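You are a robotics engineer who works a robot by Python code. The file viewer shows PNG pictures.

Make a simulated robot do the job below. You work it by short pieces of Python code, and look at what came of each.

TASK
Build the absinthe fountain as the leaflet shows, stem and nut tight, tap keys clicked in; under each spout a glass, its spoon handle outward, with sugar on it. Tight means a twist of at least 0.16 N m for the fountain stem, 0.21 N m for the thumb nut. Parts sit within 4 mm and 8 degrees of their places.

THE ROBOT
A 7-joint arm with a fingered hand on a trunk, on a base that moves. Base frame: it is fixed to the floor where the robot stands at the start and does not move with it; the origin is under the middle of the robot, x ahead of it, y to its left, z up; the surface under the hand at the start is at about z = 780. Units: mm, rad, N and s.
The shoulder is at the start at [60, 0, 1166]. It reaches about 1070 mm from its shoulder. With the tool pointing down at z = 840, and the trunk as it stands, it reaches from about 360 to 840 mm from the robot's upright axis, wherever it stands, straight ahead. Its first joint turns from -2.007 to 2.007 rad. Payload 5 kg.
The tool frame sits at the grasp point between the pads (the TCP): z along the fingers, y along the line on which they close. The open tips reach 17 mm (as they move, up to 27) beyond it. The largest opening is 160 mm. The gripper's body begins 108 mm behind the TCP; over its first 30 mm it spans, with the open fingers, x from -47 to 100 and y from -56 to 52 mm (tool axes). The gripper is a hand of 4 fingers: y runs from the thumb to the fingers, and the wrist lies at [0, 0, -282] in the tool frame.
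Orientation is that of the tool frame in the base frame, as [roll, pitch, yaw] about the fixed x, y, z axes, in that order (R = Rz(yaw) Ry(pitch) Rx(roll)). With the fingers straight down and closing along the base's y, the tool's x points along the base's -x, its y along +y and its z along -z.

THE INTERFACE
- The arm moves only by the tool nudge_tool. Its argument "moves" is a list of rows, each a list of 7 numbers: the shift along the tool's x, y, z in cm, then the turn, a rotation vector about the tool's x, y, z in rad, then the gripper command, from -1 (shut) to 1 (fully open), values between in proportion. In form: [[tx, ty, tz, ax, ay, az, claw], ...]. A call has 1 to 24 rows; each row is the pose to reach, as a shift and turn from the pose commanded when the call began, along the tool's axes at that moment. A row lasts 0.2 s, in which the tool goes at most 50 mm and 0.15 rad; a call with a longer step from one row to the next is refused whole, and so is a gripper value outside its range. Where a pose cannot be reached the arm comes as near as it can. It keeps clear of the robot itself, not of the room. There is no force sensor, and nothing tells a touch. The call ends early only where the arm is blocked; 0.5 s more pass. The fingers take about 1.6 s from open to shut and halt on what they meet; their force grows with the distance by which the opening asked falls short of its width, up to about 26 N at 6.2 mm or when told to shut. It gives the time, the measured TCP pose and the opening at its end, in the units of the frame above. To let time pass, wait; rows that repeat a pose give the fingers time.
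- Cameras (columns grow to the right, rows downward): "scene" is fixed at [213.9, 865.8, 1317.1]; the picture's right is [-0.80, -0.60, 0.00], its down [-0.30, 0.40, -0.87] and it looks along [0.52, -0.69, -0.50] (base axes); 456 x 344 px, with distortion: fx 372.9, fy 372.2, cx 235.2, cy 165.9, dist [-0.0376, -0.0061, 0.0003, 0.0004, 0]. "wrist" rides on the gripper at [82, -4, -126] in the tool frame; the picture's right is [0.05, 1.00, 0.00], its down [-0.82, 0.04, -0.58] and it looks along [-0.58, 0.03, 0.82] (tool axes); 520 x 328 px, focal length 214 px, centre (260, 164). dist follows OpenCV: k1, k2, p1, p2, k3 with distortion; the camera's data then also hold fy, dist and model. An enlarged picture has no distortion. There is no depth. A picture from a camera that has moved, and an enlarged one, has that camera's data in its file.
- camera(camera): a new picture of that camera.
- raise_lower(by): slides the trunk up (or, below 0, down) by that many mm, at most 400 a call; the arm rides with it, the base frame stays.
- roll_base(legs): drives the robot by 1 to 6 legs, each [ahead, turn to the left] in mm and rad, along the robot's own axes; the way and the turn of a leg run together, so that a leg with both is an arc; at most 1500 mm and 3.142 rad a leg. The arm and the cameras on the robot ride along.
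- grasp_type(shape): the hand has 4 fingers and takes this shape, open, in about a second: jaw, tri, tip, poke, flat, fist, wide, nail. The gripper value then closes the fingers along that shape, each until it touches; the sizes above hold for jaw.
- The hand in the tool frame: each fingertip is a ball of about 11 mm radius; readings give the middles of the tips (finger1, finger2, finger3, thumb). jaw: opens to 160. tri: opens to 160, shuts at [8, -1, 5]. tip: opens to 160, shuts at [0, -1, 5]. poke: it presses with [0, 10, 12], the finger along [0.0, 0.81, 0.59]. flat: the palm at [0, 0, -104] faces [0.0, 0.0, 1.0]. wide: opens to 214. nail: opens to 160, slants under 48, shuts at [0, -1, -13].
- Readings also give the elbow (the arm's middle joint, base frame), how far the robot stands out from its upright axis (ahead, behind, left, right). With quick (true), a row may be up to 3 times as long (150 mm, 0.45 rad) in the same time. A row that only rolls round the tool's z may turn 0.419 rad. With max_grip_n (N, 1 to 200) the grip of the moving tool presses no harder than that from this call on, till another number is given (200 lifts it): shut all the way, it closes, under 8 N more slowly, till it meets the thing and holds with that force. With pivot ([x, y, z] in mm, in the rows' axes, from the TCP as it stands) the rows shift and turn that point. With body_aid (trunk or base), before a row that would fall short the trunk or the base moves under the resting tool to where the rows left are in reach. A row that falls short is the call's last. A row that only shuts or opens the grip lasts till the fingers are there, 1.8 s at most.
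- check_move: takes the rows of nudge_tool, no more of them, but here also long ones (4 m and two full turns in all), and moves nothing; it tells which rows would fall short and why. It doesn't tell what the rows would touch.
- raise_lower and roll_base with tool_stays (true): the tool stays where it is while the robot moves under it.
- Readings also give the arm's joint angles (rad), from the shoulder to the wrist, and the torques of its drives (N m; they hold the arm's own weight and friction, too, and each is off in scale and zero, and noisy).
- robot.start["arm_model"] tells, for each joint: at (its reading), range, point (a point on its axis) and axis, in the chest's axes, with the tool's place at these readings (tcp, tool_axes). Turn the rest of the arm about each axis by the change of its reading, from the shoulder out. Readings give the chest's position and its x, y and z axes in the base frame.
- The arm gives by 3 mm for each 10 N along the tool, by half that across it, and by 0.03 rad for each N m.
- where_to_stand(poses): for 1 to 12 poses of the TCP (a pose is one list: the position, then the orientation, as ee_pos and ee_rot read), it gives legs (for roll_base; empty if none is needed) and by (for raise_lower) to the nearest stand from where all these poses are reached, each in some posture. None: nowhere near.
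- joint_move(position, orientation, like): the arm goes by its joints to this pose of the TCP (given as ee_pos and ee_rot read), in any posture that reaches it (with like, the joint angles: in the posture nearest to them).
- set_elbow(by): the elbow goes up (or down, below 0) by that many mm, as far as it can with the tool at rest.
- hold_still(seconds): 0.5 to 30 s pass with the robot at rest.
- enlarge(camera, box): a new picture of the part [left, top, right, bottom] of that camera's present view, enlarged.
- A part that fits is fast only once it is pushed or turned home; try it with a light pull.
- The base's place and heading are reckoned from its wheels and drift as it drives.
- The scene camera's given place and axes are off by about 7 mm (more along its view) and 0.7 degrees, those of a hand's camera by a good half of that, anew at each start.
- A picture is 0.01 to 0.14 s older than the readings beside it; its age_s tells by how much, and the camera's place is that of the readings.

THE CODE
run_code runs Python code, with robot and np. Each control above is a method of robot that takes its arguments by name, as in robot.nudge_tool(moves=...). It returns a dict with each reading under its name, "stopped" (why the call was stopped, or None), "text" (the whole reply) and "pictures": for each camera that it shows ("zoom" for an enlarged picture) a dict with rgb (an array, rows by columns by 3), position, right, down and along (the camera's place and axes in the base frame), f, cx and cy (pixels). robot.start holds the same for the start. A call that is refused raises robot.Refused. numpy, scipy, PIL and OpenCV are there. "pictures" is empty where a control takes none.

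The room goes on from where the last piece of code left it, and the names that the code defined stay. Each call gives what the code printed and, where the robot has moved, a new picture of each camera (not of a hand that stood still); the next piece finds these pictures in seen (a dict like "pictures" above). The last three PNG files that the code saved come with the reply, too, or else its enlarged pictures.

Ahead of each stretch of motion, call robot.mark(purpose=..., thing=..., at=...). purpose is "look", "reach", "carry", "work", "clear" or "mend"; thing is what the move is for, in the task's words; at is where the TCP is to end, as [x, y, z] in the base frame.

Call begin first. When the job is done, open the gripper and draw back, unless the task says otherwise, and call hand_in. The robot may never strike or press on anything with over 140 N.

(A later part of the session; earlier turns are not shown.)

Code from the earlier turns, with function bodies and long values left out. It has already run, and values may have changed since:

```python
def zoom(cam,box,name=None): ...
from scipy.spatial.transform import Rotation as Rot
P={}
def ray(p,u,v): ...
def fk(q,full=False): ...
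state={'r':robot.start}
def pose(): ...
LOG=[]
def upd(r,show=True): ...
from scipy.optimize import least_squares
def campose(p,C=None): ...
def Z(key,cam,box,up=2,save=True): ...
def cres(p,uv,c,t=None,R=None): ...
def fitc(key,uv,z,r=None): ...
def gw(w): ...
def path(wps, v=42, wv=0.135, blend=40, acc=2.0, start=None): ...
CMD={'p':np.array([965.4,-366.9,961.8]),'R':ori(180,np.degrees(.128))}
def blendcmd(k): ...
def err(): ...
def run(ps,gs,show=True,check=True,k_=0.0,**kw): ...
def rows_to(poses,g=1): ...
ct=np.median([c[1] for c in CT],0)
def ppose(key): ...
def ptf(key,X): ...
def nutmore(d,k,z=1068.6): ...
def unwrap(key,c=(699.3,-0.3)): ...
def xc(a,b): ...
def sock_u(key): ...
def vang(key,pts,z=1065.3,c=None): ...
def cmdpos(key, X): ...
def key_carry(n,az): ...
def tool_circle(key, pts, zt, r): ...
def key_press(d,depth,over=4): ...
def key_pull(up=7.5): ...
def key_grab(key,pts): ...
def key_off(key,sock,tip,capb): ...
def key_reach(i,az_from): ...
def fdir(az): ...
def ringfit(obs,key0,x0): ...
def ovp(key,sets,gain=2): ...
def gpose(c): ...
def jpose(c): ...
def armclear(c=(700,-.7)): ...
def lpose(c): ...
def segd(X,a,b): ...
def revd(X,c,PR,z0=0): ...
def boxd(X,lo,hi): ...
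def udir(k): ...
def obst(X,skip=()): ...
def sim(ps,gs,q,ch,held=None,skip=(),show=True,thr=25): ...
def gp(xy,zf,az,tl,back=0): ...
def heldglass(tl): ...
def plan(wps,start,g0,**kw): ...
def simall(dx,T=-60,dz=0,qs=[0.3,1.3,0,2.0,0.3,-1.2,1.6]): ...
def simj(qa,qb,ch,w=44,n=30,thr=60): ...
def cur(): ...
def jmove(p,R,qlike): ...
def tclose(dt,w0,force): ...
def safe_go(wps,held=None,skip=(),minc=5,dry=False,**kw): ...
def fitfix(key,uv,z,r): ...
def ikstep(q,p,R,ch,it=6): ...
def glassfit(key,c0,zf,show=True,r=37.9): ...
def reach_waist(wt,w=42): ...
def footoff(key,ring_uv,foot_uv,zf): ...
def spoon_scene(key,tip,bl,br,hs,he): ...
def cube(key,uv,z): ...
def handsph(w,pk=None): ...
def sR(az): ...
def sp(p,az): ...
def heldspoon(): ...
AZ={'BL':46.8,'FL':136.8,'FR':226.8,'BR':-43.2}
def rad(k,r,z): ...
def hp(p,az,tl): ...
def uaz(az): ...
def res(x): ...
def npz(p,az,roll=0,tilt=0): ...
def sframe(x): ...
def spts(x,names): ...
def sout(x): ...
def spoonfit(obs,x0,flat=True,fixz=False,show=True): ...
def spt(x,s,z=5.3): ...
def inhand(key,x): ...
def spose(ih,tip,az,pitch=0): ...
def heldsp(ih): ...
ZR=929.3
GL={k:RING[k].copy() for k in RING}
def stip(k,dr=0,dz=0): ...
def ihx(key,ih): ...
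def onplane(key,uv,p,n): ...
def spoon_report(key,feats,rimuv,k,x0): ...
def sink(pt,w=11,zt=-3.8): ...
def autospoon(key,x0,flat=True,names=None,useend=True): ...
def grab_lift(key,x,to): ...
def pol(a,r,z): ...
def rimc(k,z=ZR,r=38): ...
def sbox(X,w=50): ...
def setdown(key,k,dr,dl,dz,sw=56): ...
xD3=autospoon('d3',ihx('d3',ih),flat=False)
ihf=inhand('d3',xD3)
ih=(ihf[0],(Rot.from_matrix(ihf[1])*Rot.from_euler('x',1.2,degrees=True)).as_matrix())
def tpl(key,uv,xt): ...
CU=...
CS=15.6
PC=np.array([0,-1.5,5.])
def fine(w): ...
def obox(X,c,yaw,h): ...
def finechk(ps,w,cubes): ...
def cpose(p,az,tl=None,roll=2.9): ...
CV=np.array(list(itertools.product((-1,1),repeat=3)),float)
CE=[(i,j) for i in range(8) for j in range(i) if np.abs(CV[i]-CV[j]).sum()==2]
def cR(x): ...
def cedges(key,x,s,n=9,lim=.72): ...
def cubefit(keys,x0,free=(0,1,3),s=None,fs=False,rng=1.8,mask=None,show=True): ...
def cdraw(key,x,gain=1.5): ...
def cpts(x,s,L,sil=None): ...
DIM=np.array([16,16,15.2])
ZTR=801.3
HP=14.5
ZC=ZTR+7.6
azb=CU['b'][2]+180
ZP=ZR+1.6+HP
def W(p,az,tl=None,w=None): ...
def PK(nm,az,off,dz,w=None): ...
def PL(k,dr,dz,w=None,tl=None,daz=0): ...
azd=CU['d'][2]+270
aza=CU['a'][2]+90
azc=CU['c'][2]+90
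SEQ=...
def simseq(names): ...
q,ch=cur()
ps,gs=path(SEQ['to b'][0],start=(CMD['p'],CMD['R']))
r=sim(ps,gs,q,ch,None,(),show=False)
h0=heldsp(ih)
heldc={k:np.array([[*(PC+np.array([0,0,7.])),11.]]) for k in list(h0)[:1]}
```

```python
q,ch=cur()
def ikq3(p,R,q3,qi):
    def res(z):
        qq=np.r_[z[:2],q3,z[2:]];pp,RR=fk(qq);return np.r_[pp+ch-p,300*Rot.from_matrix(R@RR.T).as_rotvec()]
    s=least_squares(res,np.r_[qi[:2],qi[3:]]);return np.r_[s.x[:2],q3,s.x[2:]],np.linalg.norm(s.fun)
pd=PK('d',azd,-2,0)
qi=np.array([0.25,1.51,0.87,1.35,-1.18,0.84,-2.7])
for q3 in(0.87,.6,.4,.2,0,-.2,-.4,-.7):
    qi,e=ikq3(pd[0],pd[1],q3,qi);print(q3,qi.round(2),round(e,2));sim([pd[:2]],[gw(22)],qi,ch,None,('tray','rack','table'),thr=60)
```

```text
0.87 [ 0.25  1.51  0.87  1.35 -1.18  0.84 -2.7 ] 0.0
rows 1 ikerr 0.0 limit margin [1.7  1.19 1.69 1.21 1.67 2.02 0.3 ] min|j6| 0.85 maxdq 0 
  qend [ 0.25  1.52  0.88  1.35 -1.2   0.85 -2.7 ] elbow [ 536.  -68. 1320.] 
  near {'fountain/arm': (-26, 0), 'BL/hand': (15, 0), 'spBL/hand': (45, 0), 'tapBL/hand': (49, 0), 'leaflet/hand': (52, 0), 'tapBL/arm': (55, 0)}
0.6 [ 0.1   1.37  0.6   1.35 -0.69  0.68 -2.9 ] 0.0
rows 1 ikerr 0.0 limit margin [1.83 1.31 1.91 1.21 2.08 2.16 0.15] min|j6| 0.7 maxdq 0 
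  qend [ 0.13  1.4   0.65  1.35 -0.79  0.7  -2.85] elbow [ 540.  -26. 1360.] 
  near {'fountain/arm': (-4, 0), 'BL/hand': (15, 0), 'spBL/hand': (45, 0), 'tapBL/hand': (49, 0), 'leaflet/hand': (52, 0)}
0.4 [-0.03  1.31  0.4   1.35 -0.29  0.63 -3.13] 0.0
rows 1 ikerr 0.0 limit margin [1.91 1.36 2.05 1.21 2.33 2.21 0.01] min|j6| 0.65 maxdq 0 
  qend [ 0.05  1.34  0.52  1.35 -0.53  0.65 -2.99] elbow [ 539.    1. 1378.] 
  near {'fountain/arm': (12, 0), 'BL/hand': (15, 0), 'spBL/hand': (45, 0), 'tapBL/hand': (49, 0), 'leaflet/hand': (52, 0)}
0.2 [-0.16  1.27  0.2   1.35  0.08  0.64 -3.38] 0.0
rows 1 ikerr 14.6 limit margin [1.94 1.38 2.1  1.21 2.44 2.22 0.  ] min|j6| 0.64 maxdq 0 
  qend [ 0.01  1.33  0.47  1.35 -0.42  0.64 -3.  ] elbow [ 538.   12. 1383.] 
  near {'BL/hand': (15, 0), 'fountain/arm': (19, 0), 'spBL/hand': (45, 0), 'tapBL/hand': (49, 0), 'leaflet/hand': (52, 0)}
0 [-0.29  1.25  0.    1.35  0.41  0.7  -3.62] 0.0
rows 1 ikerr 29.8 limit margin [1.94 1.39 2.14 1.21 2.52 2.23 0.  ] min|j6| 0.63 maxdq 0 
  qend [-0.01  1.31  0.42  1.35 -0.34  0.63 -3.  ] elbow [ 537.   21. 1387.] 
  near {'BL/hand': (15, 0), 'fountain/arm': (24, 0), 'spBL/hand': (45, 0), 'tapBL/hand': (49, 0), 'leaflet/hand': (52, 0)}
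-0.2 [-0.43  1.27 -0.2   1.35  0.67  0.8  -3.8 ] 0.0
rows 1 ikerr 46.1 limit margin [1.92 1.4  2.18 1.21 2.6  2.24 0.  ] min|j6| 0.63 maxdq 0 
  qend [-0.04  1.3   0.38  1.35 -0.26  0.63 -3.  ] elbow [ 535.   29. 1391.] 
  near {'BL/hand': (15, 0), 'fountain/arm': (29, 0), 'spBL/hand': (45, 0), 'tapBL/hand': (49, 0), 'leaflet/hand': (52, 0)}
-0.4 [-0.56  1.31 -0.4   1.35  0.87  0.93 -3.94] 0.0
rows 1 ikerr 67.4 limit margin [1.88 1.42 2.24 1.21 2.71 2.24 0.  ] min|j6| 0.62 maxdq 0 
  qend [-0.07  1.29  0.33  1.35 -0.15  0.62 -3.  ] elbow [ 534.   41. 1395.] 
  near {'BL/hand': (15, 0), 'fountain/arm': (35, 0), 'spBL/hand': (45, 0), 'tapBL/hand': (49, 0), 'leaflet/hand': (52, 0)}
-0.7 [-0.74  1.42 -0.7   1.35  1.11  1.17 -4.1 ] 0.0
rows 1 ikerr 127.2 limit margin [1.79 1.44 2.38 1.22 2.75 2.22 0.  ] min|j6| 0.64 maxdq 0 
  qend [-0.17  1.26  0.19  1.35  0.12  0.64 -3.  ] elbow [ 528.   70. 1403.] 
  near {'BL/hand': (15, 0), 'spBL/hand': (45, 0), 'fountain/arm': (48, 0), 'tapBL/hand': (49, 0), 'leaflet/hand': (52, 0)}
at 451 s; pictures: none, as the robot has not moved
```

```python
azc=CU['c'][2]+270;azd=CU['d'][2]-90
SEQ.update({
'b>FR':([PK('b',azb,0,25),W([598,250,965],203,14),W([548,130,990],200,9),W([546,-30,988],206,9),PL('FR',50,32),PL('FR',0,12),PL('FR',0,0)],1),
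'FR>c':([PL('FR',0,14,30),PL('FR',58,42,30,12),W([538,-30,990],210,8,26),W([545,135,992],212,8,23),W([635,300,965],238,14,23),W([668,290,875],azc,17,22),PK('c',azc,-2,18,22),PK('c',azc,-2,0,22)],0),
'c>FL':([PK('c',azc,-2,16),W([668,295,880],245,15),W([630,275,975],200,10),W([585,175,988],152,14),PL('FL',40,30),PL('FL',0,12),PL('FL',0,0)],1),
'FL>a':([PL('FL',0,14,30),PL('FL',55,42,30),W([612,235,985],100,12,24),W([642,245,900],55,16,23),PK('a',aza,0,18,23),PK('a',aza,0,0,23)],0),
'BL>d':([PL('BL',0,14,30),PL('BL',50,42,30,12),W([775,270,990],10,6,24),W([728,310,950],-70,10,22),W([720,290,870],azd,17,22),PK('d',azd,-2,18,22),PK('d',azd,-2,0,22)],0),
'd>BR':([PK('d',azd,-2,14),W([722,295,880],-82,13),W([760,285,990],-45,4),W(pol(45,225,1005),0,0),W(pol(0,195,1005),-8,0),W(pol(-38,178,990),-38,4),PL('BR',0,12),PL('BR',0,0)],1),
})
simseq(['to b','b>FR','FR>c','c>FL','FL>a','a>BL','BL>d','d>BR','out'])
```

```text
-- to b
rows 13 ikerr 0.0 limit margin [1.33 0.97 2.4  0.44 2.09 2.38 2.36] min|j6| 0.02 maxdq 0.14 
  qend [-0.63  1.09 -0.15  1.9  -0.69 -0.26 -0.64] elbow [ 450.  207. 1467.] 
  near {'spFL/hand': (17, 3)}
-- b>FR
rows 17 ikerr 0.0 limit margin [0.81 0.87 1.73 0.18 1.82 2.38 0.78] min|j6| 0.03 maxdq 0.27 
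  qend [ 1.03  0.96  0.78  2.09 -1.04  0.43 -2.13] elbow [ 350. -272. 1521.] 
  near {'spFR/held': (-10, 16), 'FR/held': (-2, 16), 'FR/hand': (2, 16), 'spFR/hand': (8, 16)}
-- FR>c
rows 18 ikerr 0.0 limit margin [0.86 0.91 1.74 0.18 1.65 2.34 0.8 ] min|j6| 0.31 maxdq 0.29 
  qend [ 0.15  1.3   0.63  1.68 -1.21  0.37 -1.77] elbow [ 534.  -34. 1398.] 
  near {'FR/hand': (11, 0), 'spFR/hand': (16, 0), 'tapFL/hand': (17, 9), 'FL/hand': (19, 16)}
-- c>FL
rows 19 ikerr 0.0 limit margin [1.34 0.91 1.91 0.31 1.66 2.4  1.23] min|j6| 0.09 maxdq 0.17 
  qend [-0.58  0.74 -0.3   2.19 -0.94  0.09  0.45] elbow [ 401.  149. 1584.] 
  near {'spFL/held': (-10, 18), 'FL/held': (-2, 18), 'FL/hand': (2, 18), 'spFL/hand': (8, 18)}
-- FL>a
rows 17 ikerr 0.0 limit margin [1.34 0.92 2.29 0.32 1.91 1.9  1.98] min|j6| 0.12 maxdq 0.12 
  qend [-0.54  1.25 -0.11  1.38 -0.31  0.93  1.02] elbow [ 481.  192. 1409.] 
  near {'FL/hand': (10, 0), 'spFL/hand': (14, 0), 'plate/hand': (19, 16), 'BL/hand': (21, 16)}
-- a>BL
rows 12 ikerr 0.0 limit margin [1.38 1.34 2.4  0.99 2.41 1.47 1.98] min|j6| 0.94 maxdq 0.11 
  qend [-0.31  1.15 -0.16  1.14 -0.43  1.28  0.66] elbow [ 507.  108. 1445.] 
  near {'spBL/held': (-10, 11), 'BL/held': (-2, 11), 'BL/hand': (2, 11), 'spBL/hand': (8, 11)}
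-- BL>d
rows 23 ikerr 0.0 limit margin [1.34 1.41 2.23 1.04 2.17 1.55 0.46] min|j6| 0.81 maxdq 0.14 
  qend [-0.44  1.27 -0.22  1.35  0.69  0.81  2.47] elbow [ 502.  154. 1401.] 
  near {'BL/hand': (11, 0), 'spBL/hand': (16, 0), 'tapBL/hand': (16, 6)}
-- d>BR
rows 24 ikerr 0.0 limit margin [1.34 1.4  2.2  0.84 2.18 1.37 0.45] min|j6| 0.82 maxdq 0.15 
  qend [ 0.03  1.23 -0.3   1.02  0.    1.49  1.5 ] elbow [ 530.  -24. 1419.] 
  near {'tapBL/hand': (-11, 11), 'spBR/held': (-10, 23), 'BR/held': (-2, 23), 'BR/hand': (2, 23), 'spBR/hand': (8, 23), 'BL/hand': (13, 0)}
-- out
rows 5 ikerr 0.0 limit margin [1.92 1.45 2.19 0.99 2.85 1.37 1.41] min|j6| 1.3 maxdq 0.08 
  qend [-0.01  1.14 -0.38  1.05  0.02  1.3   1.59] elbow [ 521.  -12. 1452.] 
  near {'BR/hand': (8, 0), 'spBR/hand': (13, 0)}
at 451 s; pictures: none, as the robot has not moved
```

```python
def wbox(X,w=70):
    p=snapw();return p
def cbox(X,w=76):
    pp,RR=CMD['p'],CMD['R'];d=RR.T@(np.array(X)-pp)-[82,-4,-126]
    rt,dn,al=np.array([[.05,1,0],[-.82,.04,-.58],[-.58,.03,.82]]);u_=260+214*(d@rt)/(d@al);v_=164+214*(d@dn)/(d@al)
    return [int(u_-w/2),int(v_-w*.315),int(u_+w/2),int(v_+w*.315)]
def seecube(key,nm,az,w=86):
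    X=[*CU[nm][:2],ZC];Z(key,'wrist',cbox(X,w));Z(key+'s','scene',sbox(np.array(X)+[0,0,8],44))
safe_go(SEQ['to b'][0][:-1],None,('tray','rack'),blend=35)
seecube('b1','b',azb)
x0=[*CU['b'][:2],ZC,CU['b'][2],0,0];xb=cubefit(['b1'],x0,rng=3);xb=cubefit(['b1'],xb,rng=1.2);cdraw('b1',xb)
```

```text
rows 13 ikerr 0.0 limit margin [1.35 0.97 2.4  0.44 2.09 2.38 2.36] min|j6| 0.02 maxdq 0.13 
  qend [-0.61  1.05 -0.14  1.93 -0.72 -0.24 -0.65] elbow [ 447.  198. 1484.] 
  near {'spFL/hand': (17, 3)}
t 453.6 stop None pos [631.3 268.1 839.8] rot [3.089, 0.314, -2.658] w 22.7 
 q [-0.606, 1.042, -0.134, 1.93, -0.73, -0.239, -0.644] tq [0.09, -25.67, -1.77, -3.96, 0.2, -0.42, 0.21] 
 tips [[29.6, 120.5, -11.0], [0.6, 16.6, 5.2], [-30.3, 120.0, -9.8], [-0.2, -24.8, 4.5]] elbow [447.6, 198.3, 1484.4] chest [93.5, -0.2, 1323.8] base [91.9, -4.9, 0.0] out [579.0, 302.0, 402.0, 345.0]
 err [-0.8  0.1  1.2] [2. 1. 2.]
 cube [636.05 267.55 808.9   27.94   0.     0.  ] size 15.6 n 63 med 0.13
 cube [636.05 267.55 808.9   28.01   0.     0.  ] size 15.6 n 63 med 0.14
at 454 s; pictures: scene, wrist, b1s.png, b1.png
```

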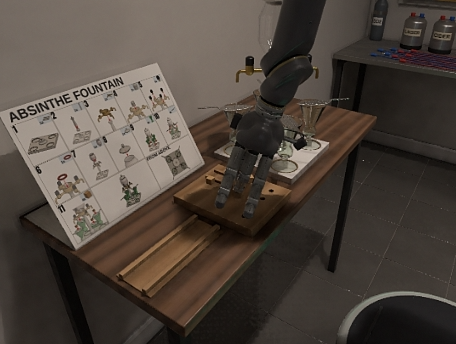

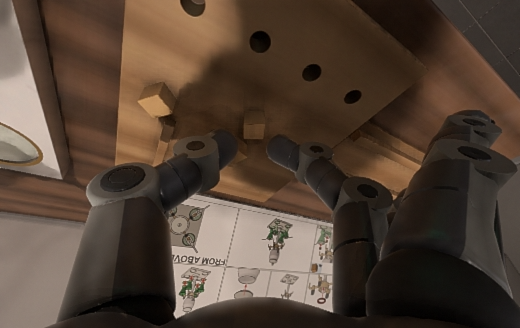

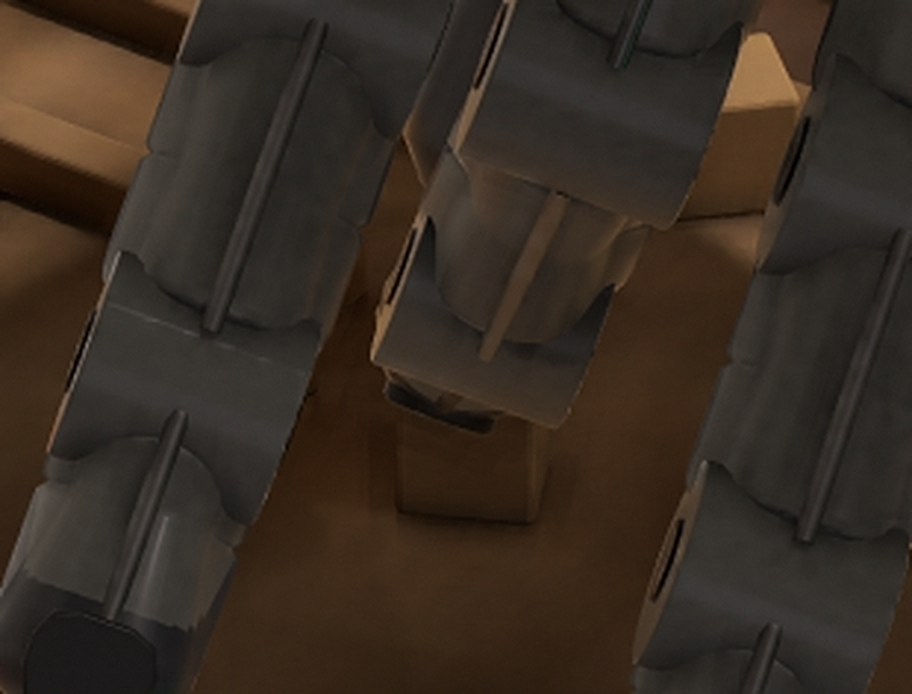

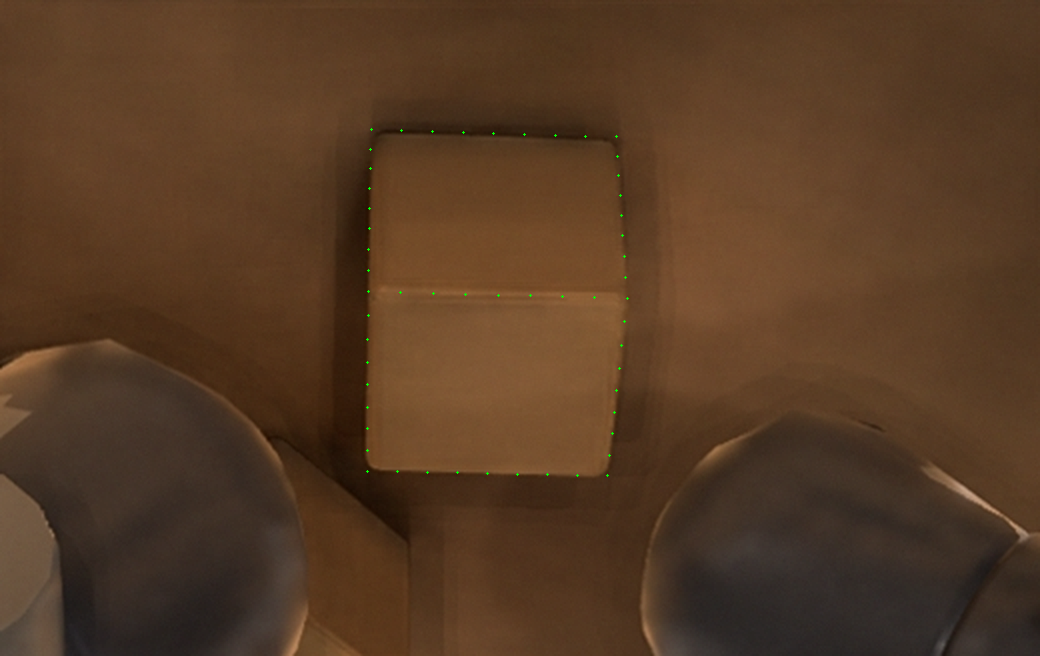

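```python
def balls(key,uL,uR):
    pp,RR=ppose(key);o=RR.T@(P[key]['position']-pp);out=[]
    for uv,z,sg in((uL,4,-1),(uR,6,1)):
        d=RR.T@ray(key,*uv)[1];t=((np.array([0,0,z])-o)[[0,2]]@d[[0,2]])/(d[[0,2]]@d[[0,2]]);out.append((o+t*d).round(1))
    return out
print('inner faces',balls('b1',(307,585),(642,585)))
xf=cubefit(['b1'],xb,free=(0,1,2,3),rng=1.0);print('in tool',ptf('b1',xf),ptf('b1',xb))
Z('b1a','wrist',cbox([*CU['a'][:2],ZC],86));xa=cubefit(['b1a'],[*CU['a'][:2],ZC,CU['a'][2],0,0],rng=3);xa=cubefit(['b1a'],xa,rng=1.2);cdraw('b1a',xa)
def handerr(obs):
    A=np.zeros((3,3));b=np.zeros(3)
    for key,xm,Xt in obs:
        d=xm[:3]-P[key]['position'];d/=np.linalg.norm(d);M=np.eye(3)-np.outer(d,d);A+=M/.4**2;b+=M@(np.array(Xt)-xm[:3])/.4**2
    A+=np.eye(3)/1.3**2;return np.linalg.solve(A,b)
e=handerr([('b1',xb,[*CU['b'][:2],ZC]),('b1a',xa,[*CU['a'][:2],ZC])]);print('true minus assumed hand pos',e,'ppose',ppose('b1')[0],'cmd',CMD['p'])
```

```text
Traceback (most recent call last):
  File "code280", line 6, in <module>
    print('inner faces',balls('b1',(307,585),(642,585)))
                        ~~~~~^^^^^^^^^^^^^^^^^^^^^^^^^^
  File "code280", line 2, in balls
    pp,RR=ppose(key);o=RR.T@(P[key]['position']-pp);out=[]
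          ~~~~~^^^^^
  File "code62", line 7, in ppose
    t,R=G(key)['nom'];U,_,Vt=np.linalg.svd(R);Rt=U@Vt@cR.T;return t-Rt@ct,Rt
                                                      ^^^^
AttributeError: 'function' object has no attribute 'T'
at 454 s; pictures: none, as the robot has not moved
```

```python
cubeR=cR
_Rs=sframe(xD3)[1];_RR=_Rs@ihf[1].T
U_,_,Vt_=np.linalg.svd(P['d3']['nom'][1]);cR=_RR.T@(U_@Vt_);print(cR.round(4),ct)
def cedges(key,x,s,n=9,lim=.72):
    R=cubeR(x);o=(P[key]['position']-x[:3])@R;out=[]
    for i,j in CE:
        m=(CV[i]+CV[j])/2;ax=np.nonzero(m)[0];vis=[(o[a]-m[a]*s/2)*m[a]/np.linalg.norm(o)>0.03 for a in ax]
        if any(vis):
            for t in np.linspace(-lim,lim,n): out.append((m+t*(CV[i]-CV[j])/2,(CV[i]-CV[j])/2,all(vis),m))
    return out
def cpts(x,s,L,sil=None): return (np.array(L)*(DIM+(s-CS))/2)@cubeR(x).T+x[:3]
import types
def gl(f):
    s=set(f.co_names)
    for c_ in f.co_consts:
        if isinstance(c_,types.CodeType): s|=gl(c_)
    return s
for f_ in (campose,upd,cur,rows_to,zoom,pose,cres,fitc,err,ppose,sim,obst,revd,boxd,udir,blendcmd,spoonfit,sframe):
    print(f_.__name__,{n_:type(globals()[n_]).__name__ for n_ in gl(f_.__code__) if n_ in globals() and n_ not in('np','Rot','robot')})
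print(ptf('d3',spt(xD3,128)))
```

```text
[[ 0.051 -0.815 -0.577]
 [ 0.999  0.042  0.03 ]
 [-0.    -0.577  0.817]] [  81.416   -4.483 -125.982]
campose {'Rz': 'function', 'CAL': 'dict'}
upd {'state': 'dict', 'LOG': 'list', 'pose': 'function'}
cur {'state': 'dict'}
rows_to {'CMD': 'dict', 'T': 'ndarray'}
zoom {'Image': 'module'}
pose {'state': 'dict'}
cres {'rays': 'function', 'prj': 'function'}
fitc {'rays': 'function', 'x': 'ndarray', 'least_squares': 'function', 'cres': 'function', 'G': 'function'}
err {'CMD': 'dict', 'T': 'ndarray', 'pose': 'function'}
ppose {'ct': 'ndarray', 'G': 'function', 'cR': 'ndarray', 'T': 'ndarray'}
sim {'fk': 'function', 'T': 'ndarray', 'ikstep': 'function', 'copy': 'module', 'QR': 'ndarray', 'handsph': 'function', 'obst': 'function'}
obst {'boxd': 'function', 'udir': 'function', 'WORLD': 'dict', 'FPROF': 'ndarray', 'segd': 'function', 'GPROF': 'ndarray', 'revd': 'function', 'RING': 'dict'}
revd {'segd': 'function'}
boxd {}
udir {'RING': 'dict'}
blendcmd {'CMD': 'dict', 'T': 'ndarray', 'pose': 'function'}
spoonfit {'copy': 'module', 'least_squares': 'function', 'proj': 'function', 'spts': 'function', 'x': 'ndarray'}
sframe {}
[-0.801 -1.75  -1.315]
at 454 s; pictures: none, as the robot has not moved
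```

```python
print('inner faces',balls('b1',(307,585),(642,585)))
xf=cubefit(['b1'],xb,free=(0,1,2,3),rng=1.0);print('in tool',ptf('b1',xf),ptf('b1',xb))
Z('b1a','wrist',cbox([*CU['a'][:2],ZC],86));xa=cubefit(['b1a'],[*CU['a'][:2],ZC,CU['a'][2],0,0],rng=3);xa=cubefit(['b1a'],xa,rng=1.2);cdraw('b1a',xa)
def handerr(obs):
    A=np.zeros((3,3));b=np.zeros(3)
    for key,xm,Xt in obs:
        d=xm[:3]-P[key]['position'];d/=np.linalg.norm(d);M=np.eye(3)-np.outer(d,d);A+=M/.4**2;b+=M@(np.array(Xt)-xm[:3])/.4**2
    A+=np.eye(3)/1.3**2;return np.linalg.solve(A,b)
e=handerr([('b1',xb,[*CU['b'][:2],ZC]),('b1a',xa,[*CU['a'][:2],ZC])]);print('true minus assumed hand pos',e,'ppose',ppose('b1')[0],'cmd',CMD['p'])
```

```text
inner faces [array([ -0.3, -13.1,   3.8]), array([-0.3,  6.5,  5.8])]
 cube [634.86 266.79 810.44  27.68   0.     0.  ] size 15.6 n 63 med 0.07
in tool [ 6.019 -3.291 29.49 ] [ 5.158 -3.263 31.394]
 cube [648.87 198.41 808.9  -44.16   0.     0.  ] size 15.6 n 81 med 0.19
 cube [648.86 198.46 808.9  -44.09   0.     0.  ] size 15.6 n 70 med 0.14
true minus assumed hand pos [-1.097  0.452 -0.704] ppose [630.993 266.7   840.469] cmd [632.102 267.985 838.621]
at 454 s; pictures: b1a.png
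```

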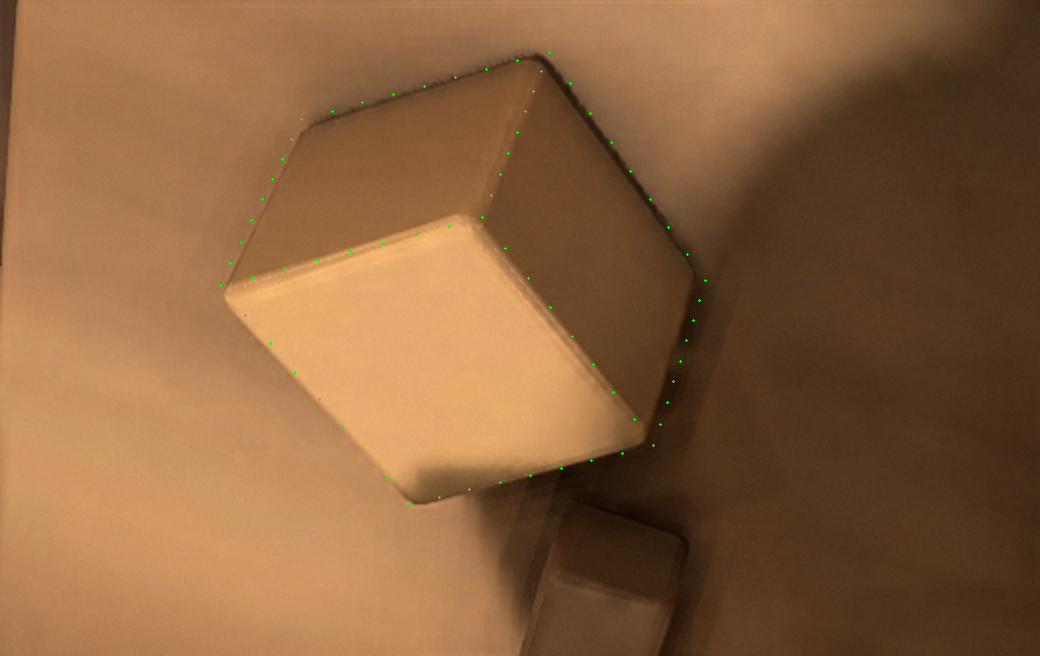

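```python
def csink(key,X,off=0,w=26,yc=-2.2,hp_=HP):
    pp,RR=ppose(key);az=np.degrees(np.arctan2(RR[1,0],RR[0,0]))
    d=np.array(X[:3])+np.r_[off*uaz(az),hp_-7.6]-(pp+RR@[0,yc,5]);p0=CMD['p'].copy();R=CMD['R'];print('shift',d)
    robot.mark(purpose='reach',thing='sugar cube',at=(p0+d).tolist())
    run([(p0+d*np.array([min(1,2*f),min(1,2*f),f]),R) for f in(.2,.5,.8,.95,1)],[gw(w)]*5)
def crel(key,x):
    pp,RR=ppose(key);az=np.degrees(np.arctan2(RR[1,0],RR[0,0]));d=np.array(x[:3])-(pp+RR@PC);a=np.r_[uaz(az),0]
    print(' cube from pinch: along az %.1f, toward finger %.1f, ball over bottom %.1f'%(d@a,d@[a[1],-a[0],0],7.6-d[2]),'dyaw %.1f'%((x[3]-az+45)%90-45),'tilt',np.round(x[4:6],1))
csink('b1',(xb+xf)/2)
seecube('b2','b',azb)
x2=cubefit(['b2'],xb,rng=2.5);crel('b2',x2);x2f=cubefit(['b2'],x2,free=(0,1,2,3),rng=1.0);crel('b2',x2f);cdraw('b2',x2f)
```

```text
shift [  2.159   1.444 -19.041]
t 455.1 stop None pos [634.9 267.4 822.5] rot [3.097, 0.318, -2.658] w 27.8 
 q [-0.625, 1.091, -0.152, 1.892, -0.7, -0.253, -0.646] tq [-0.53, -21.94, -1.56, -3.43, 0.17, -0.46, 0.14] 
 tips [[30.8, 121.1, -11.5], [0.0, 24.4, 5.8], [-30.0, 123.2, -14.7], [0.6, -23.8, 2.5]] elbow [448.8, 206.5, 1467.1] chest [94.5, -1.0, 1324.1] base [91.9, -4.9, 0.0] out [582.0, 302.0, 406.0, 345.0]
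 err [ 0.6 -2.   2.9] [-3. -6.  0.]
 cube [635.24 266.58 808.9   27.63   0.     0.  ] size 15.6 n 62 med 0.05
 cube from pinch: along az 1.5, toward finger 0.2, ball over bottom 15.8 dyaw -0.1 tilt [0. 0.]
 cube [635.37 266.65 808.78  27.55   0.     0.  ] size 15.6 n 61 med 0.04
 cube from pinch: along az 1.4, toward finger 0.2, ball over bottom 16.0 dyaw -0.2 tilt [0. 0.]
at 455 s; pictures: scene, wrist, b2s.png, b2.png
```

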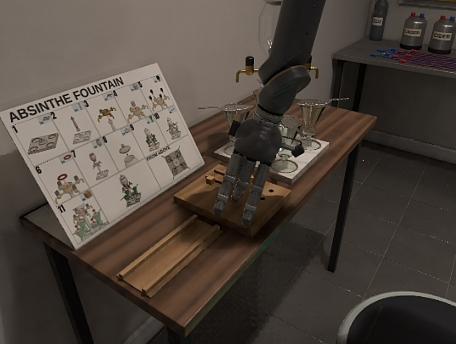

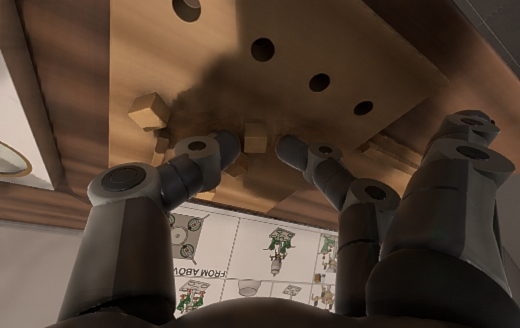

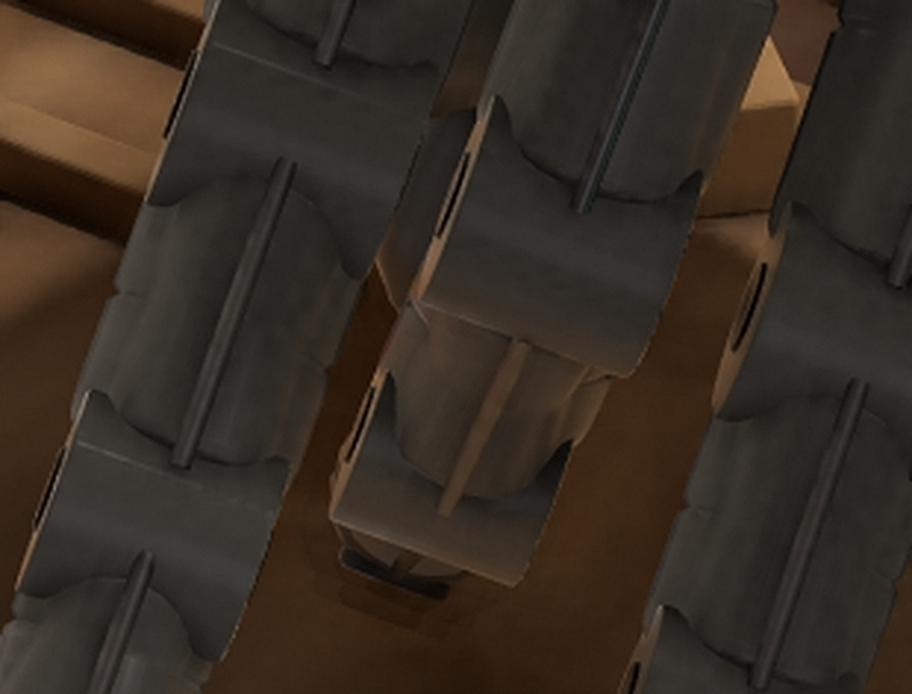

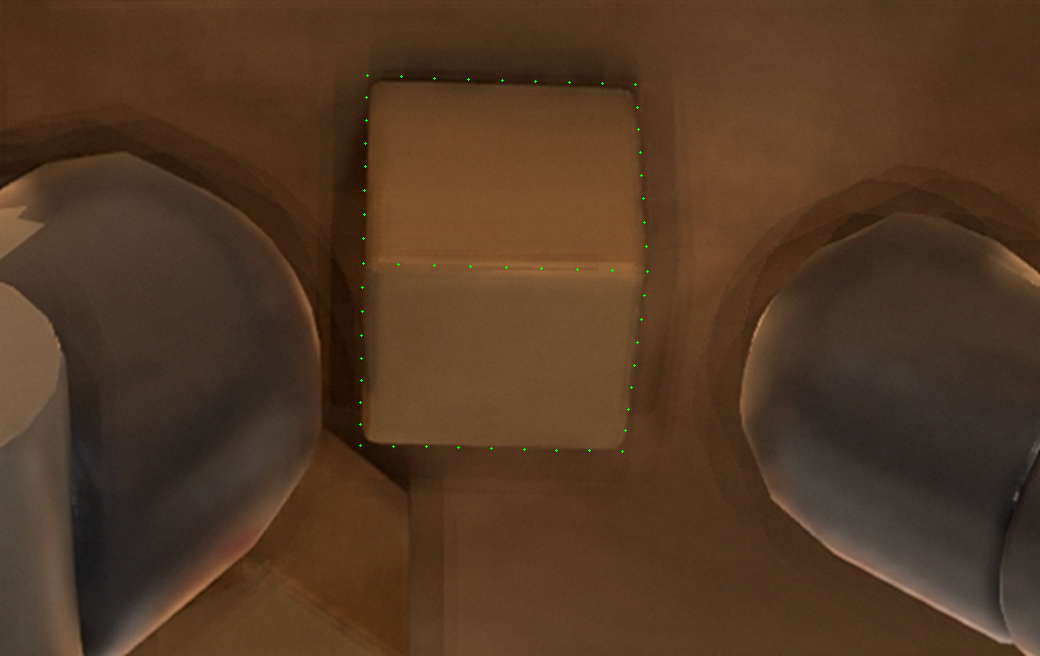

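```python
print('b1 thumb',tpl('b1',(108,340),0),tpl('b1',(307,585),0),'finger',tpl('b1',(795,411),0),tpl('b1',(642,585),0))
print('b2 thumb',tpl('b2',(125,152),0),tpl('b2',(321,395),0),'finger',tpl('b2',(900,212),0),tpl('b2',(741,395),0))
print('w69 thumb',tpl('w69',(300,335),0),'finger',tpl('w69',(670,367),0))
print(ppose('b2')[0],CMD['p'])
for l in LOG[-12:]:
    r_=l if isinstance(l,dict) else l[0]
    print({k_:np.round(v_,2).tolist() for k_,v_ in r_.items() if 'torq' in k_ or k_ in('ee_pos',)})
Z('b2t','scene',sbox(np.array([*CU['b'][:2],ZC]),24))
S_=fine(27.8);pp,RR=ppose('b2');ovp('b2t',[S_[7:16,:3]@RR.T+pp],2.5)
```

```text
b1 thumb [ -0.  -29.   33.9] [  0.  -13.1   3.4] finger [ 0.  17.2 28.5] [-0.   6.5  5.2]
b2 thumb [  0.  -27.   33.3] [ -0.  -11.6   3.2] finger [ 0.  25.2 30.2] [ 0.  13.1  5.4]
w69 thumb [ -0.  -23.9  33.6] finger [-0.  19.7 30.1]
[634.699 267.54  821.949] [634.26  269.429 819.58 ]
{'ee_pos': [570.4, -136.6, 957.5], 'joint torques': [0.14, -20.55, 4.23, -5.38, 0.09, 0.15, 0.17]}
{'ee_pos': [564.3, 397.2, 814.4], 'joint torques': [-0.25, -28.87, 2.32, -5.92, 0.1, 0.01, 0.18]}
{'ee_pos': [562.9, 396.7, 798.3], 'joint torques': [-0.37, -28.7, 2.39, -6.93, 0.04, 0.0, 0.22]}
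{'ee_pos': [563.6, 399.9, 798.8], 'joint torques': [-0.48, -29.26, 2.55, -6.38, -0.02, -0.04, 0.13]}
{'ee_pos': [564.1, 398.7, 822.8], 'joint torques': [0.49, -27.72, 2.64, -7.39, 0.09, 0.0, 0.03]}
{'ee_pos': [562.9, 131.5, 952.8], 'joint torques': [-1.14, -21.04, 0.1, -5.92, -0.16, 0.04, 0.18]}
{'ee_pos': [562.4, 132.3, 933.9], 'joint torques': [-0.59, -21.22, 0.85, -5.45, 0.01, -0.01, 0.12]}
{'ee_pos': [562.5, 132.4, 933.7], 'joint torques': [-0.79, -21.81, 0.24, -5.35, 0.06, -0.1, 0.14]}
{'ee_pos': [559.3, 137.9, 974.6], 'joint torques': [0.59, -20.37, 0.87, -5.47, 0.13, 0.06, 0.06]}
{'ee_pos': [559.3, 138.1, 974.8], 'joint torques': [-0.39, -21.02, 1.02, -5.56, 0.09, 0.02, 0.11]}
{'ee_pos': [631.3, 268.1, 839.8], 'joint torques': [0.09, -25.67, -1.77, -3.96, 0.2, -0.42, 0.21]}
{'ee_pos': [634.9, 267.4, 822.5], 'joint torques': [-0.53, -21.94, -1.56, -3.43, 0.17, -0.46, 0.14]}
at 455 s; pictures: b2t.png
```

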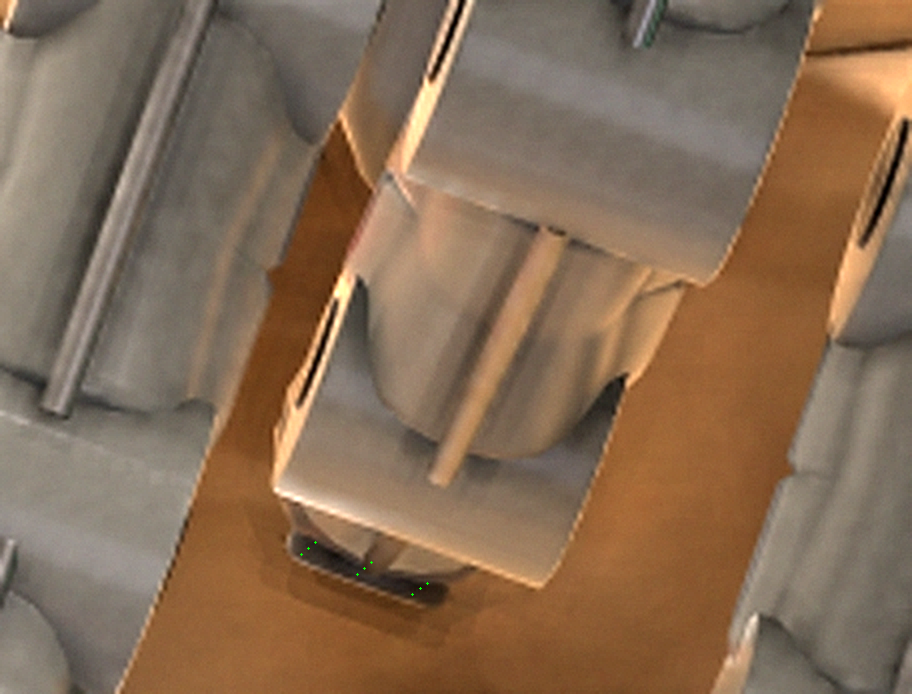

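```python
p1=np.array([633.7,268.3,821.3]);R=CMD['R']
robot.mark(purpose='reach',thing='sugar cube',at=p1.tolist())
run([(p1,R),(p1,R)],[gw(23),-1],max_grip_n=5)
seecube('b3','b',azb)
x3=cubefit(['b3'],x2,rng=2.5,mask=None);crel('b3',x3);cdraw('b3',x3)
```

```text
t 456.4 stop None pos [636.2 267.3 821.8] rot [3.094, 0.317, -2.659] w 19.7 
 q [-0.623, 1.089, -0.154, 1.899, -0.698, -0.262, -0.646] tq [-0.78, -22.75, -1.44, -3.07, 0.09, -0.56, 0.16] 
 tips [[30.5, 104.7, 1.4], [-0.1, 16.0, 4.4], [-30.2, 107.8, 0.0], [0.2, -19.7, 3.0]] elbow [449.8, 203.2, 1467.3] chest [92.9, -0.9, 1323.0] base [91.9, -4.9, 0.0] out [581.0, 302.0, 393.0, 345.0]
 err [ 2.5 -1.   0.5] [-1. -4. -0.]
 cube [638.05 267.45 808.9   28.11   0.     0.  ] size 15.6 n 52 med 0.14
 cube from pinch: along az -0.8, toward finger 0.2, ball over bottom 17.2 dyaw 0.4 tilt [0. 0.]
at 456 s; pictures: scene, wrist, b3s.png, b3.png
```

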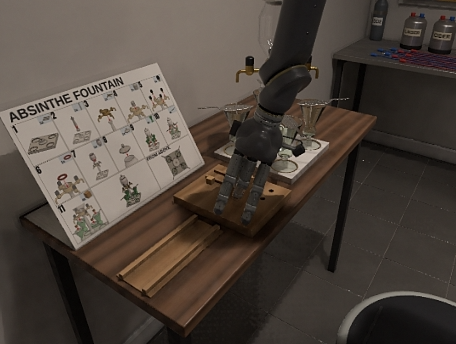

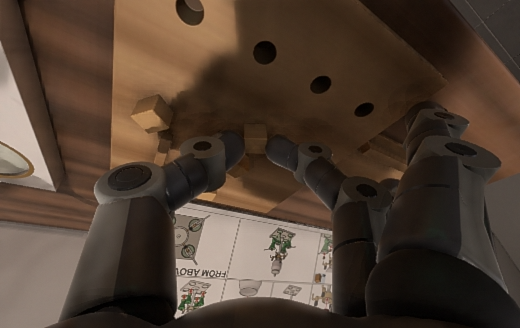

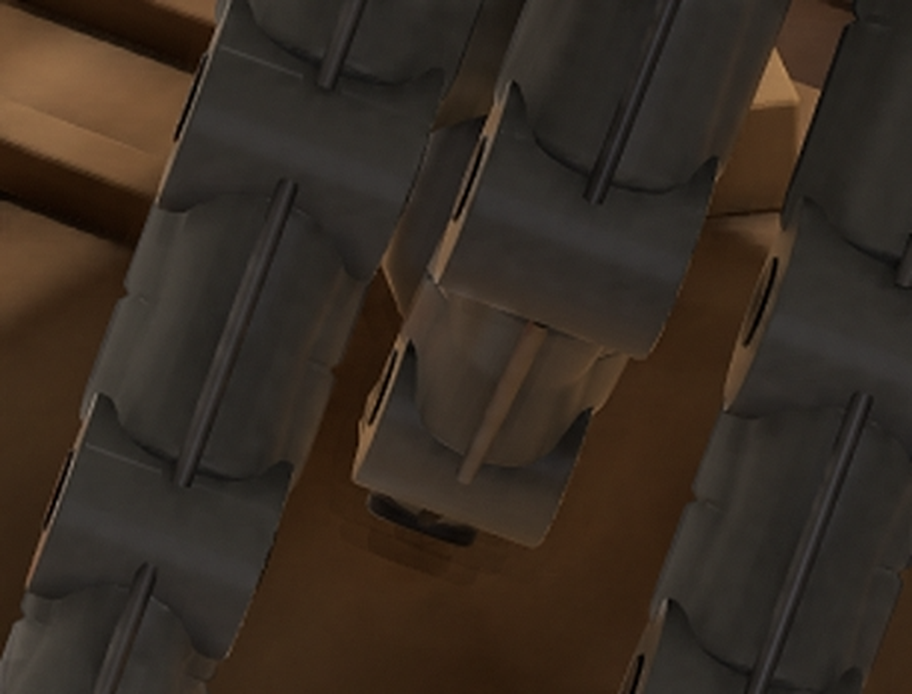

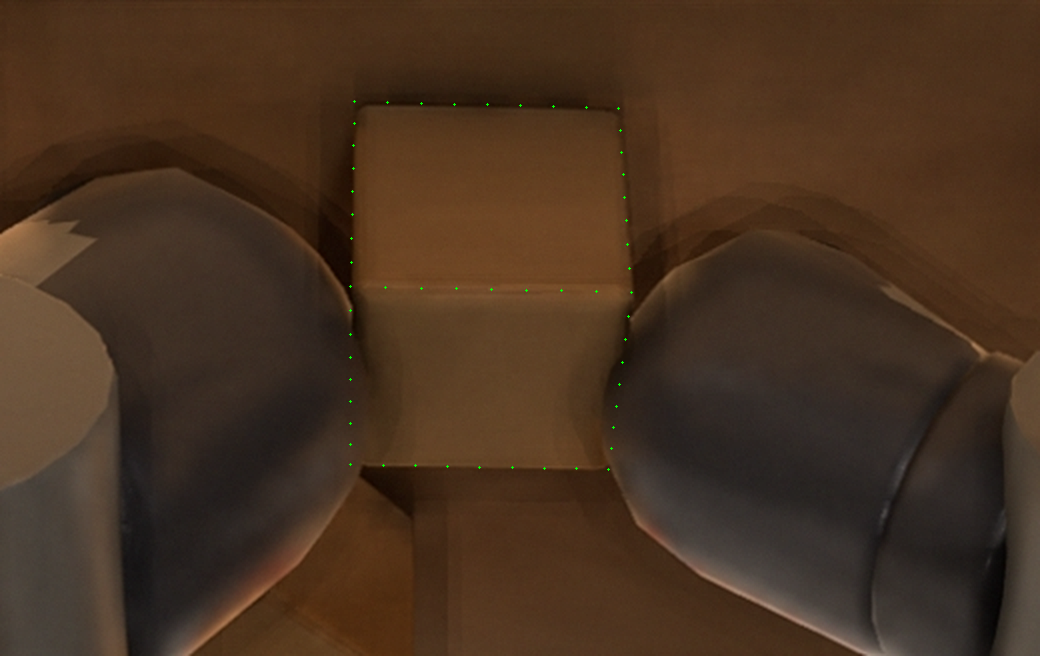

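```python
def cinh(key,x): pp,RR=ppose(key);return RR.T@(x[:3]-pp),RR.T@cubeR(x)
def cpred(key,ic): pp,RR=ppose(key);return np.r_[pp+RR@ic[0],Rot.from_matrix(RR@ic[1]).as_euler('ZYX',degrees=True)]
def cmask(key,X):
    t=ptf(key,X);return not(abs(t[1]+1.5)>6 and t[0]<6.5 and t[2]<12)
def heldfit(key,ic,free=(0,1,2,3,4,5)):
    Z(key,'wrist',[218,112,294,162]);x=cubefit([key],cpred(key,ic),free=free,rng=1.8,mask=cmask);x=cubefit([key],x,free=free,rng=.9,mask=cmask);crel(key,x);cdraw(key,x,1.8);return x
xh=cubefit(['b3'],x3,free=(0,1,2,3),rng=1,mask=cmask);crel('b3',xh);ic=cinh('b3',xh);print(ic[0])
p0=CMD['p'].copy()
robot.mark(purpose='carry',thing='sugar cube',at=PL('FR',0,0)[0].tolist())
run([(p0+[0,0,z],R) for z in(3,10,18,25)],[-1]*4)
xh=heldfit('b4',ic);print(cinh('b4',xh)[0])
```

```text
cube [637.05 266.9  810.06  28.32   0.     0.  ] size 15.6 n 41 med 0.03
 cube from pinch: along az 0.4, toward finger 0.2, ball over bottom 16.0 dyaw 0.6 tilt [0. 0.]
[ 2.988 -1.668 12.913]
t 457.7 stop None pos [633.8 267.6 845.6] rot [3.088, 0.316, -2.658] w 16.6 
 q [-0.595, 1.026, -0.124, 1.934, -0.742, -0.223, -0.648] tq [0.55, -24.89, -1.18, -4.91, 0.1, -0.24, 0.26] 
 tips [[29.7, 110.4, -4.1], [-0.4, 16.6, 4.8], [-30.2, 114.7, -7.5], [0.0, -20.1, 4.0]] elbow [445.3, 193.7, 1490.6] chest [93.2, -0.5, 1323.0] base [91.9, -4.9, 0.0] out [580.0, 302.0, 400.0, 345.0]
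 err [ 0.1 -0.7 -0.7] [ 3. -0.  3.]
 cube [634.81 269.78 831.31  28.27  -0.5   -3.24] size 15.6 n 40 med 0.04
 cube [634.91 269.86 831.21  28.03  -0.52  -3.05] size 15.6 n 51 med 0.05
 cube from pinch: along az 0.0, toward finger 0.4, ball over bottom 17.0 dyaw 0.5 tilt [-0.5 -3. ]
[ 2.939 -1.53  13.986]
at 458 s; pictures: scene, wrist, b4.png
```

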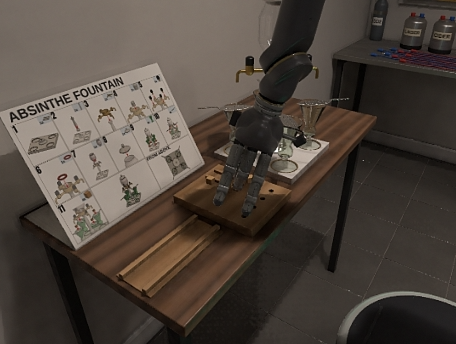

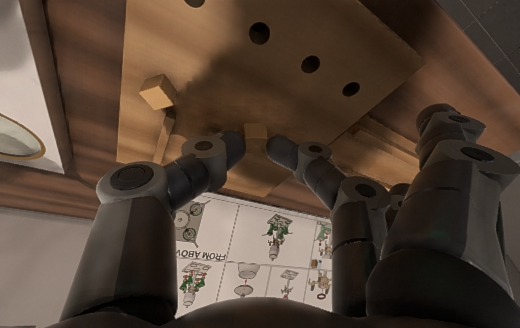

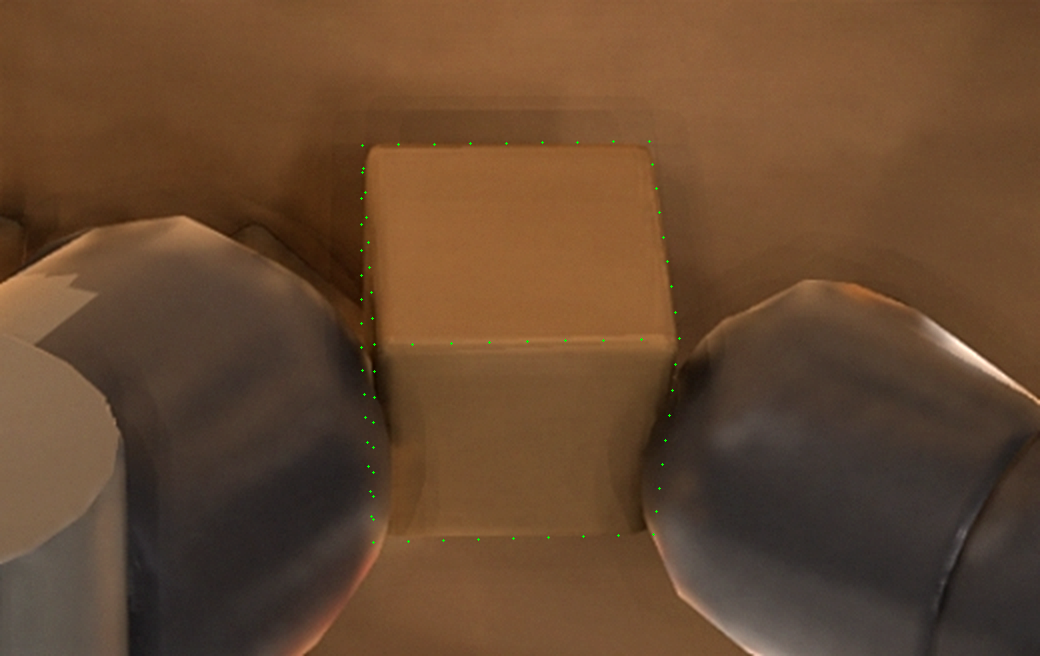

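```python
ic=cinh('b4',xh)
upd(robot.hold_still(seconds=1.5))
xh=heldfit('b5',ic);print(cinh('b5',xh)[0])
```

```text
t 459.2 stop None pos [635.1 267.9 846.7] rot [3.088, 0.316, -2.658] w 15.8 
 q [-0.593, 1.025, -0.122, 1.934, -0.744, -0.22, -0.648] tq [0.56, -25.35, -1.37, -3.97, 0.16, -0.53, 0.04] 
 tips [[29.7, 110.4, -4.1], [-0.4, 16.6, 4.8], [-30.5, 115.9, -7.1], [0.0, -20.1, 4.0]] elbow [446.5, 195.4, 1491.2] chest [93.1, -0.6, 1323.0] base [91.9, -4.9, 0.0] out [579.0, 302.0, 400.0, 345.0]
 cube [634.43 268.12 832.33  29.43  -0.9   -0.79] size 15.6 n 35 med 0.06
 cube [634.23 268.07 832.53  29.89  -1.04  -0.31] size 15.6 n 36 med 0.04
 cube from pinch: along az 0.7, toward finger 0.9, ball over bottom 16.6 dyaw 2.2 tilt [-1.  -0.3]
[ 3.434 -1.036 13.337]
at 459 s; pictures: scene, wrist, b5.png
```

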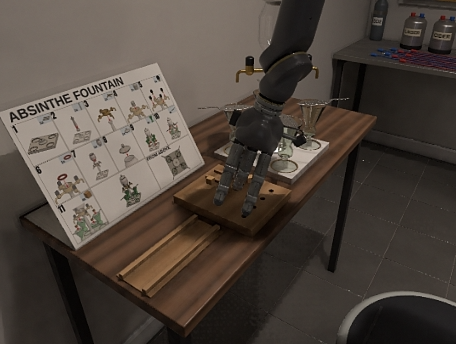

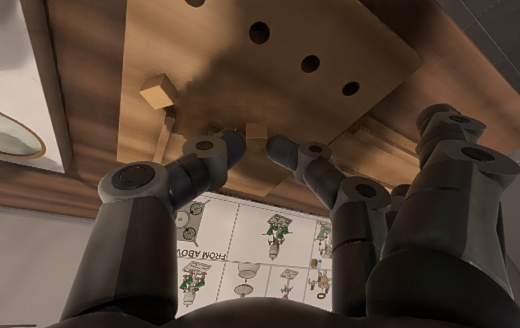

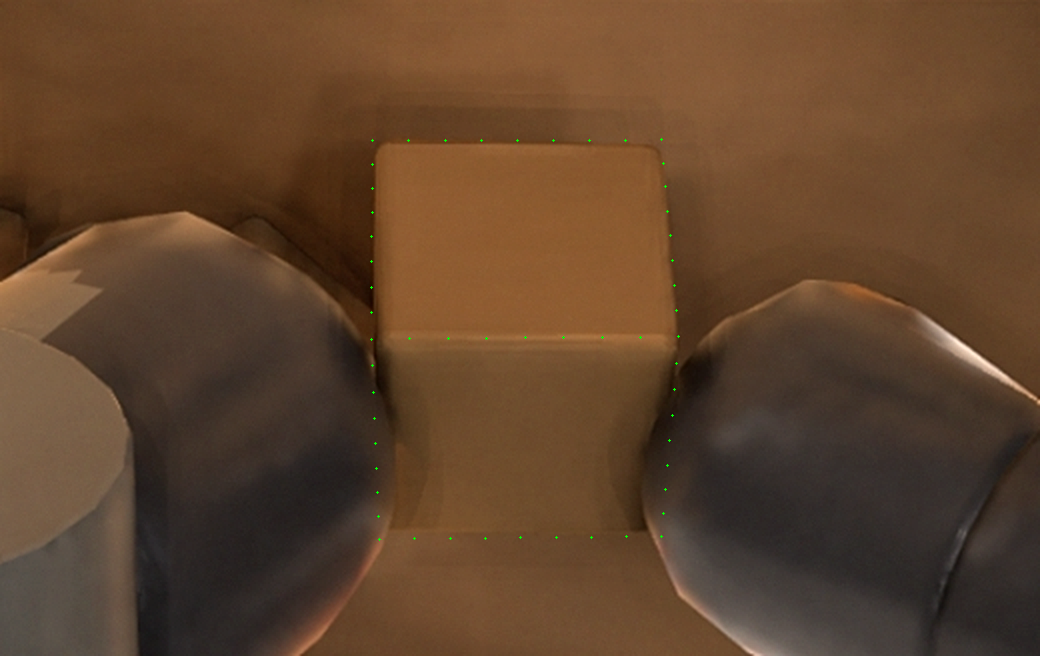

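```python
xh=cubefit(['b5'],[*xh[:3],28.3,-.5,-1],free=(0,1,2,3,4,5),rng=.7,mask=cmask);ic=cinh('b5',xh)
def cplace(k,ic,dz,roll=2.9):
    R=cpose([0,0,0],AZ[k],None,roll)[1];return np.array([*GL[k],ZR+1.6+7.6+dz])-R@ic[0],R
k='FR';hov=cplace(k,ic,12)
wps=[W([598,250,965],203,14),W([548,130,992],200,9),W([546,-30,990],206,9),PL('FR',50,34),hov]
safe_go(wps,heldc,('tray','rack'),blend=35,acc=2.5)
xh=heldfit('b6',ic);print(cinh('b6',xh)[0])
Z('b6w','wrist',[200,70,312,190]);ovp('b6w',[rimc(k)],1.4)
Z('b6s','scene',sbox([*GL[k],ZR+14],50));cdraw('b6s',xh)
```

```text
cube [634.02 268.08 832.71  30.78  -1.14  -0.18] size 15.6 n 34 med 0.04
rows 17 ikerr 0.0 limit margin [0.81 0.86 1.72 0.18 1.85 2.38 0.77] min|j6| 0.04 maxdq 0.26 
  qend [ 1.05  0.94  0.81  2.1  -1.02  0.46 -2.16] elbow [ 342. -271. 1529.] 
  near {'spFR/held': (4, 16), 'FR/held': (12, 16), 'spFR/hand': (12, 16), 'tapFR/hand': (13, 15), 'FR/hand': (16, 16)}
t 463.0 stop None pos [622.8 -80.3 962.7] rot [3.093, 0.313, -2.327] w 13.7 
 q [0.997, 0.908, 0.742, 2.1, -0.901, 0.401, -2.224] tq [-0.2, -21.18, 7.85, -4.54, 0.26, -0.36, 0.19] 
 tips [[29.6, 103.5, 0.4], [-0.4, 16.1, 6.0], [-30.8, 104.0, -0.1], [1.2, -18.4, 4.1]] elbow [352.1, -259.6, 1539.1] chest [93.2, -1.8, 1324.6] base [91.8, -4.9, 0.0] out [588.0, 302.0, 345.0, 345.0]
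 err [-1.5  0.4 -1.4] [-2. -1. -3.]
 cube [625.14 -80.71 947.66  46.33  -1.93  -3.53] size 15.6 n 43 med 0.04
 cube [625.25 -80.6  947.53  45.41  -2.05  -4.22] size 15.6 n 49 med 0.05
 cube from pinch: along az -0.6, toward finger 0.7, ball over bottom 18.2 dyaw -1.2 tilt [-2.  -4.2]
[ 2.656 -1.322 15.293]
at 463 s; pictures: scene, wrist, b6.png, b6w.png, b6s.png
```

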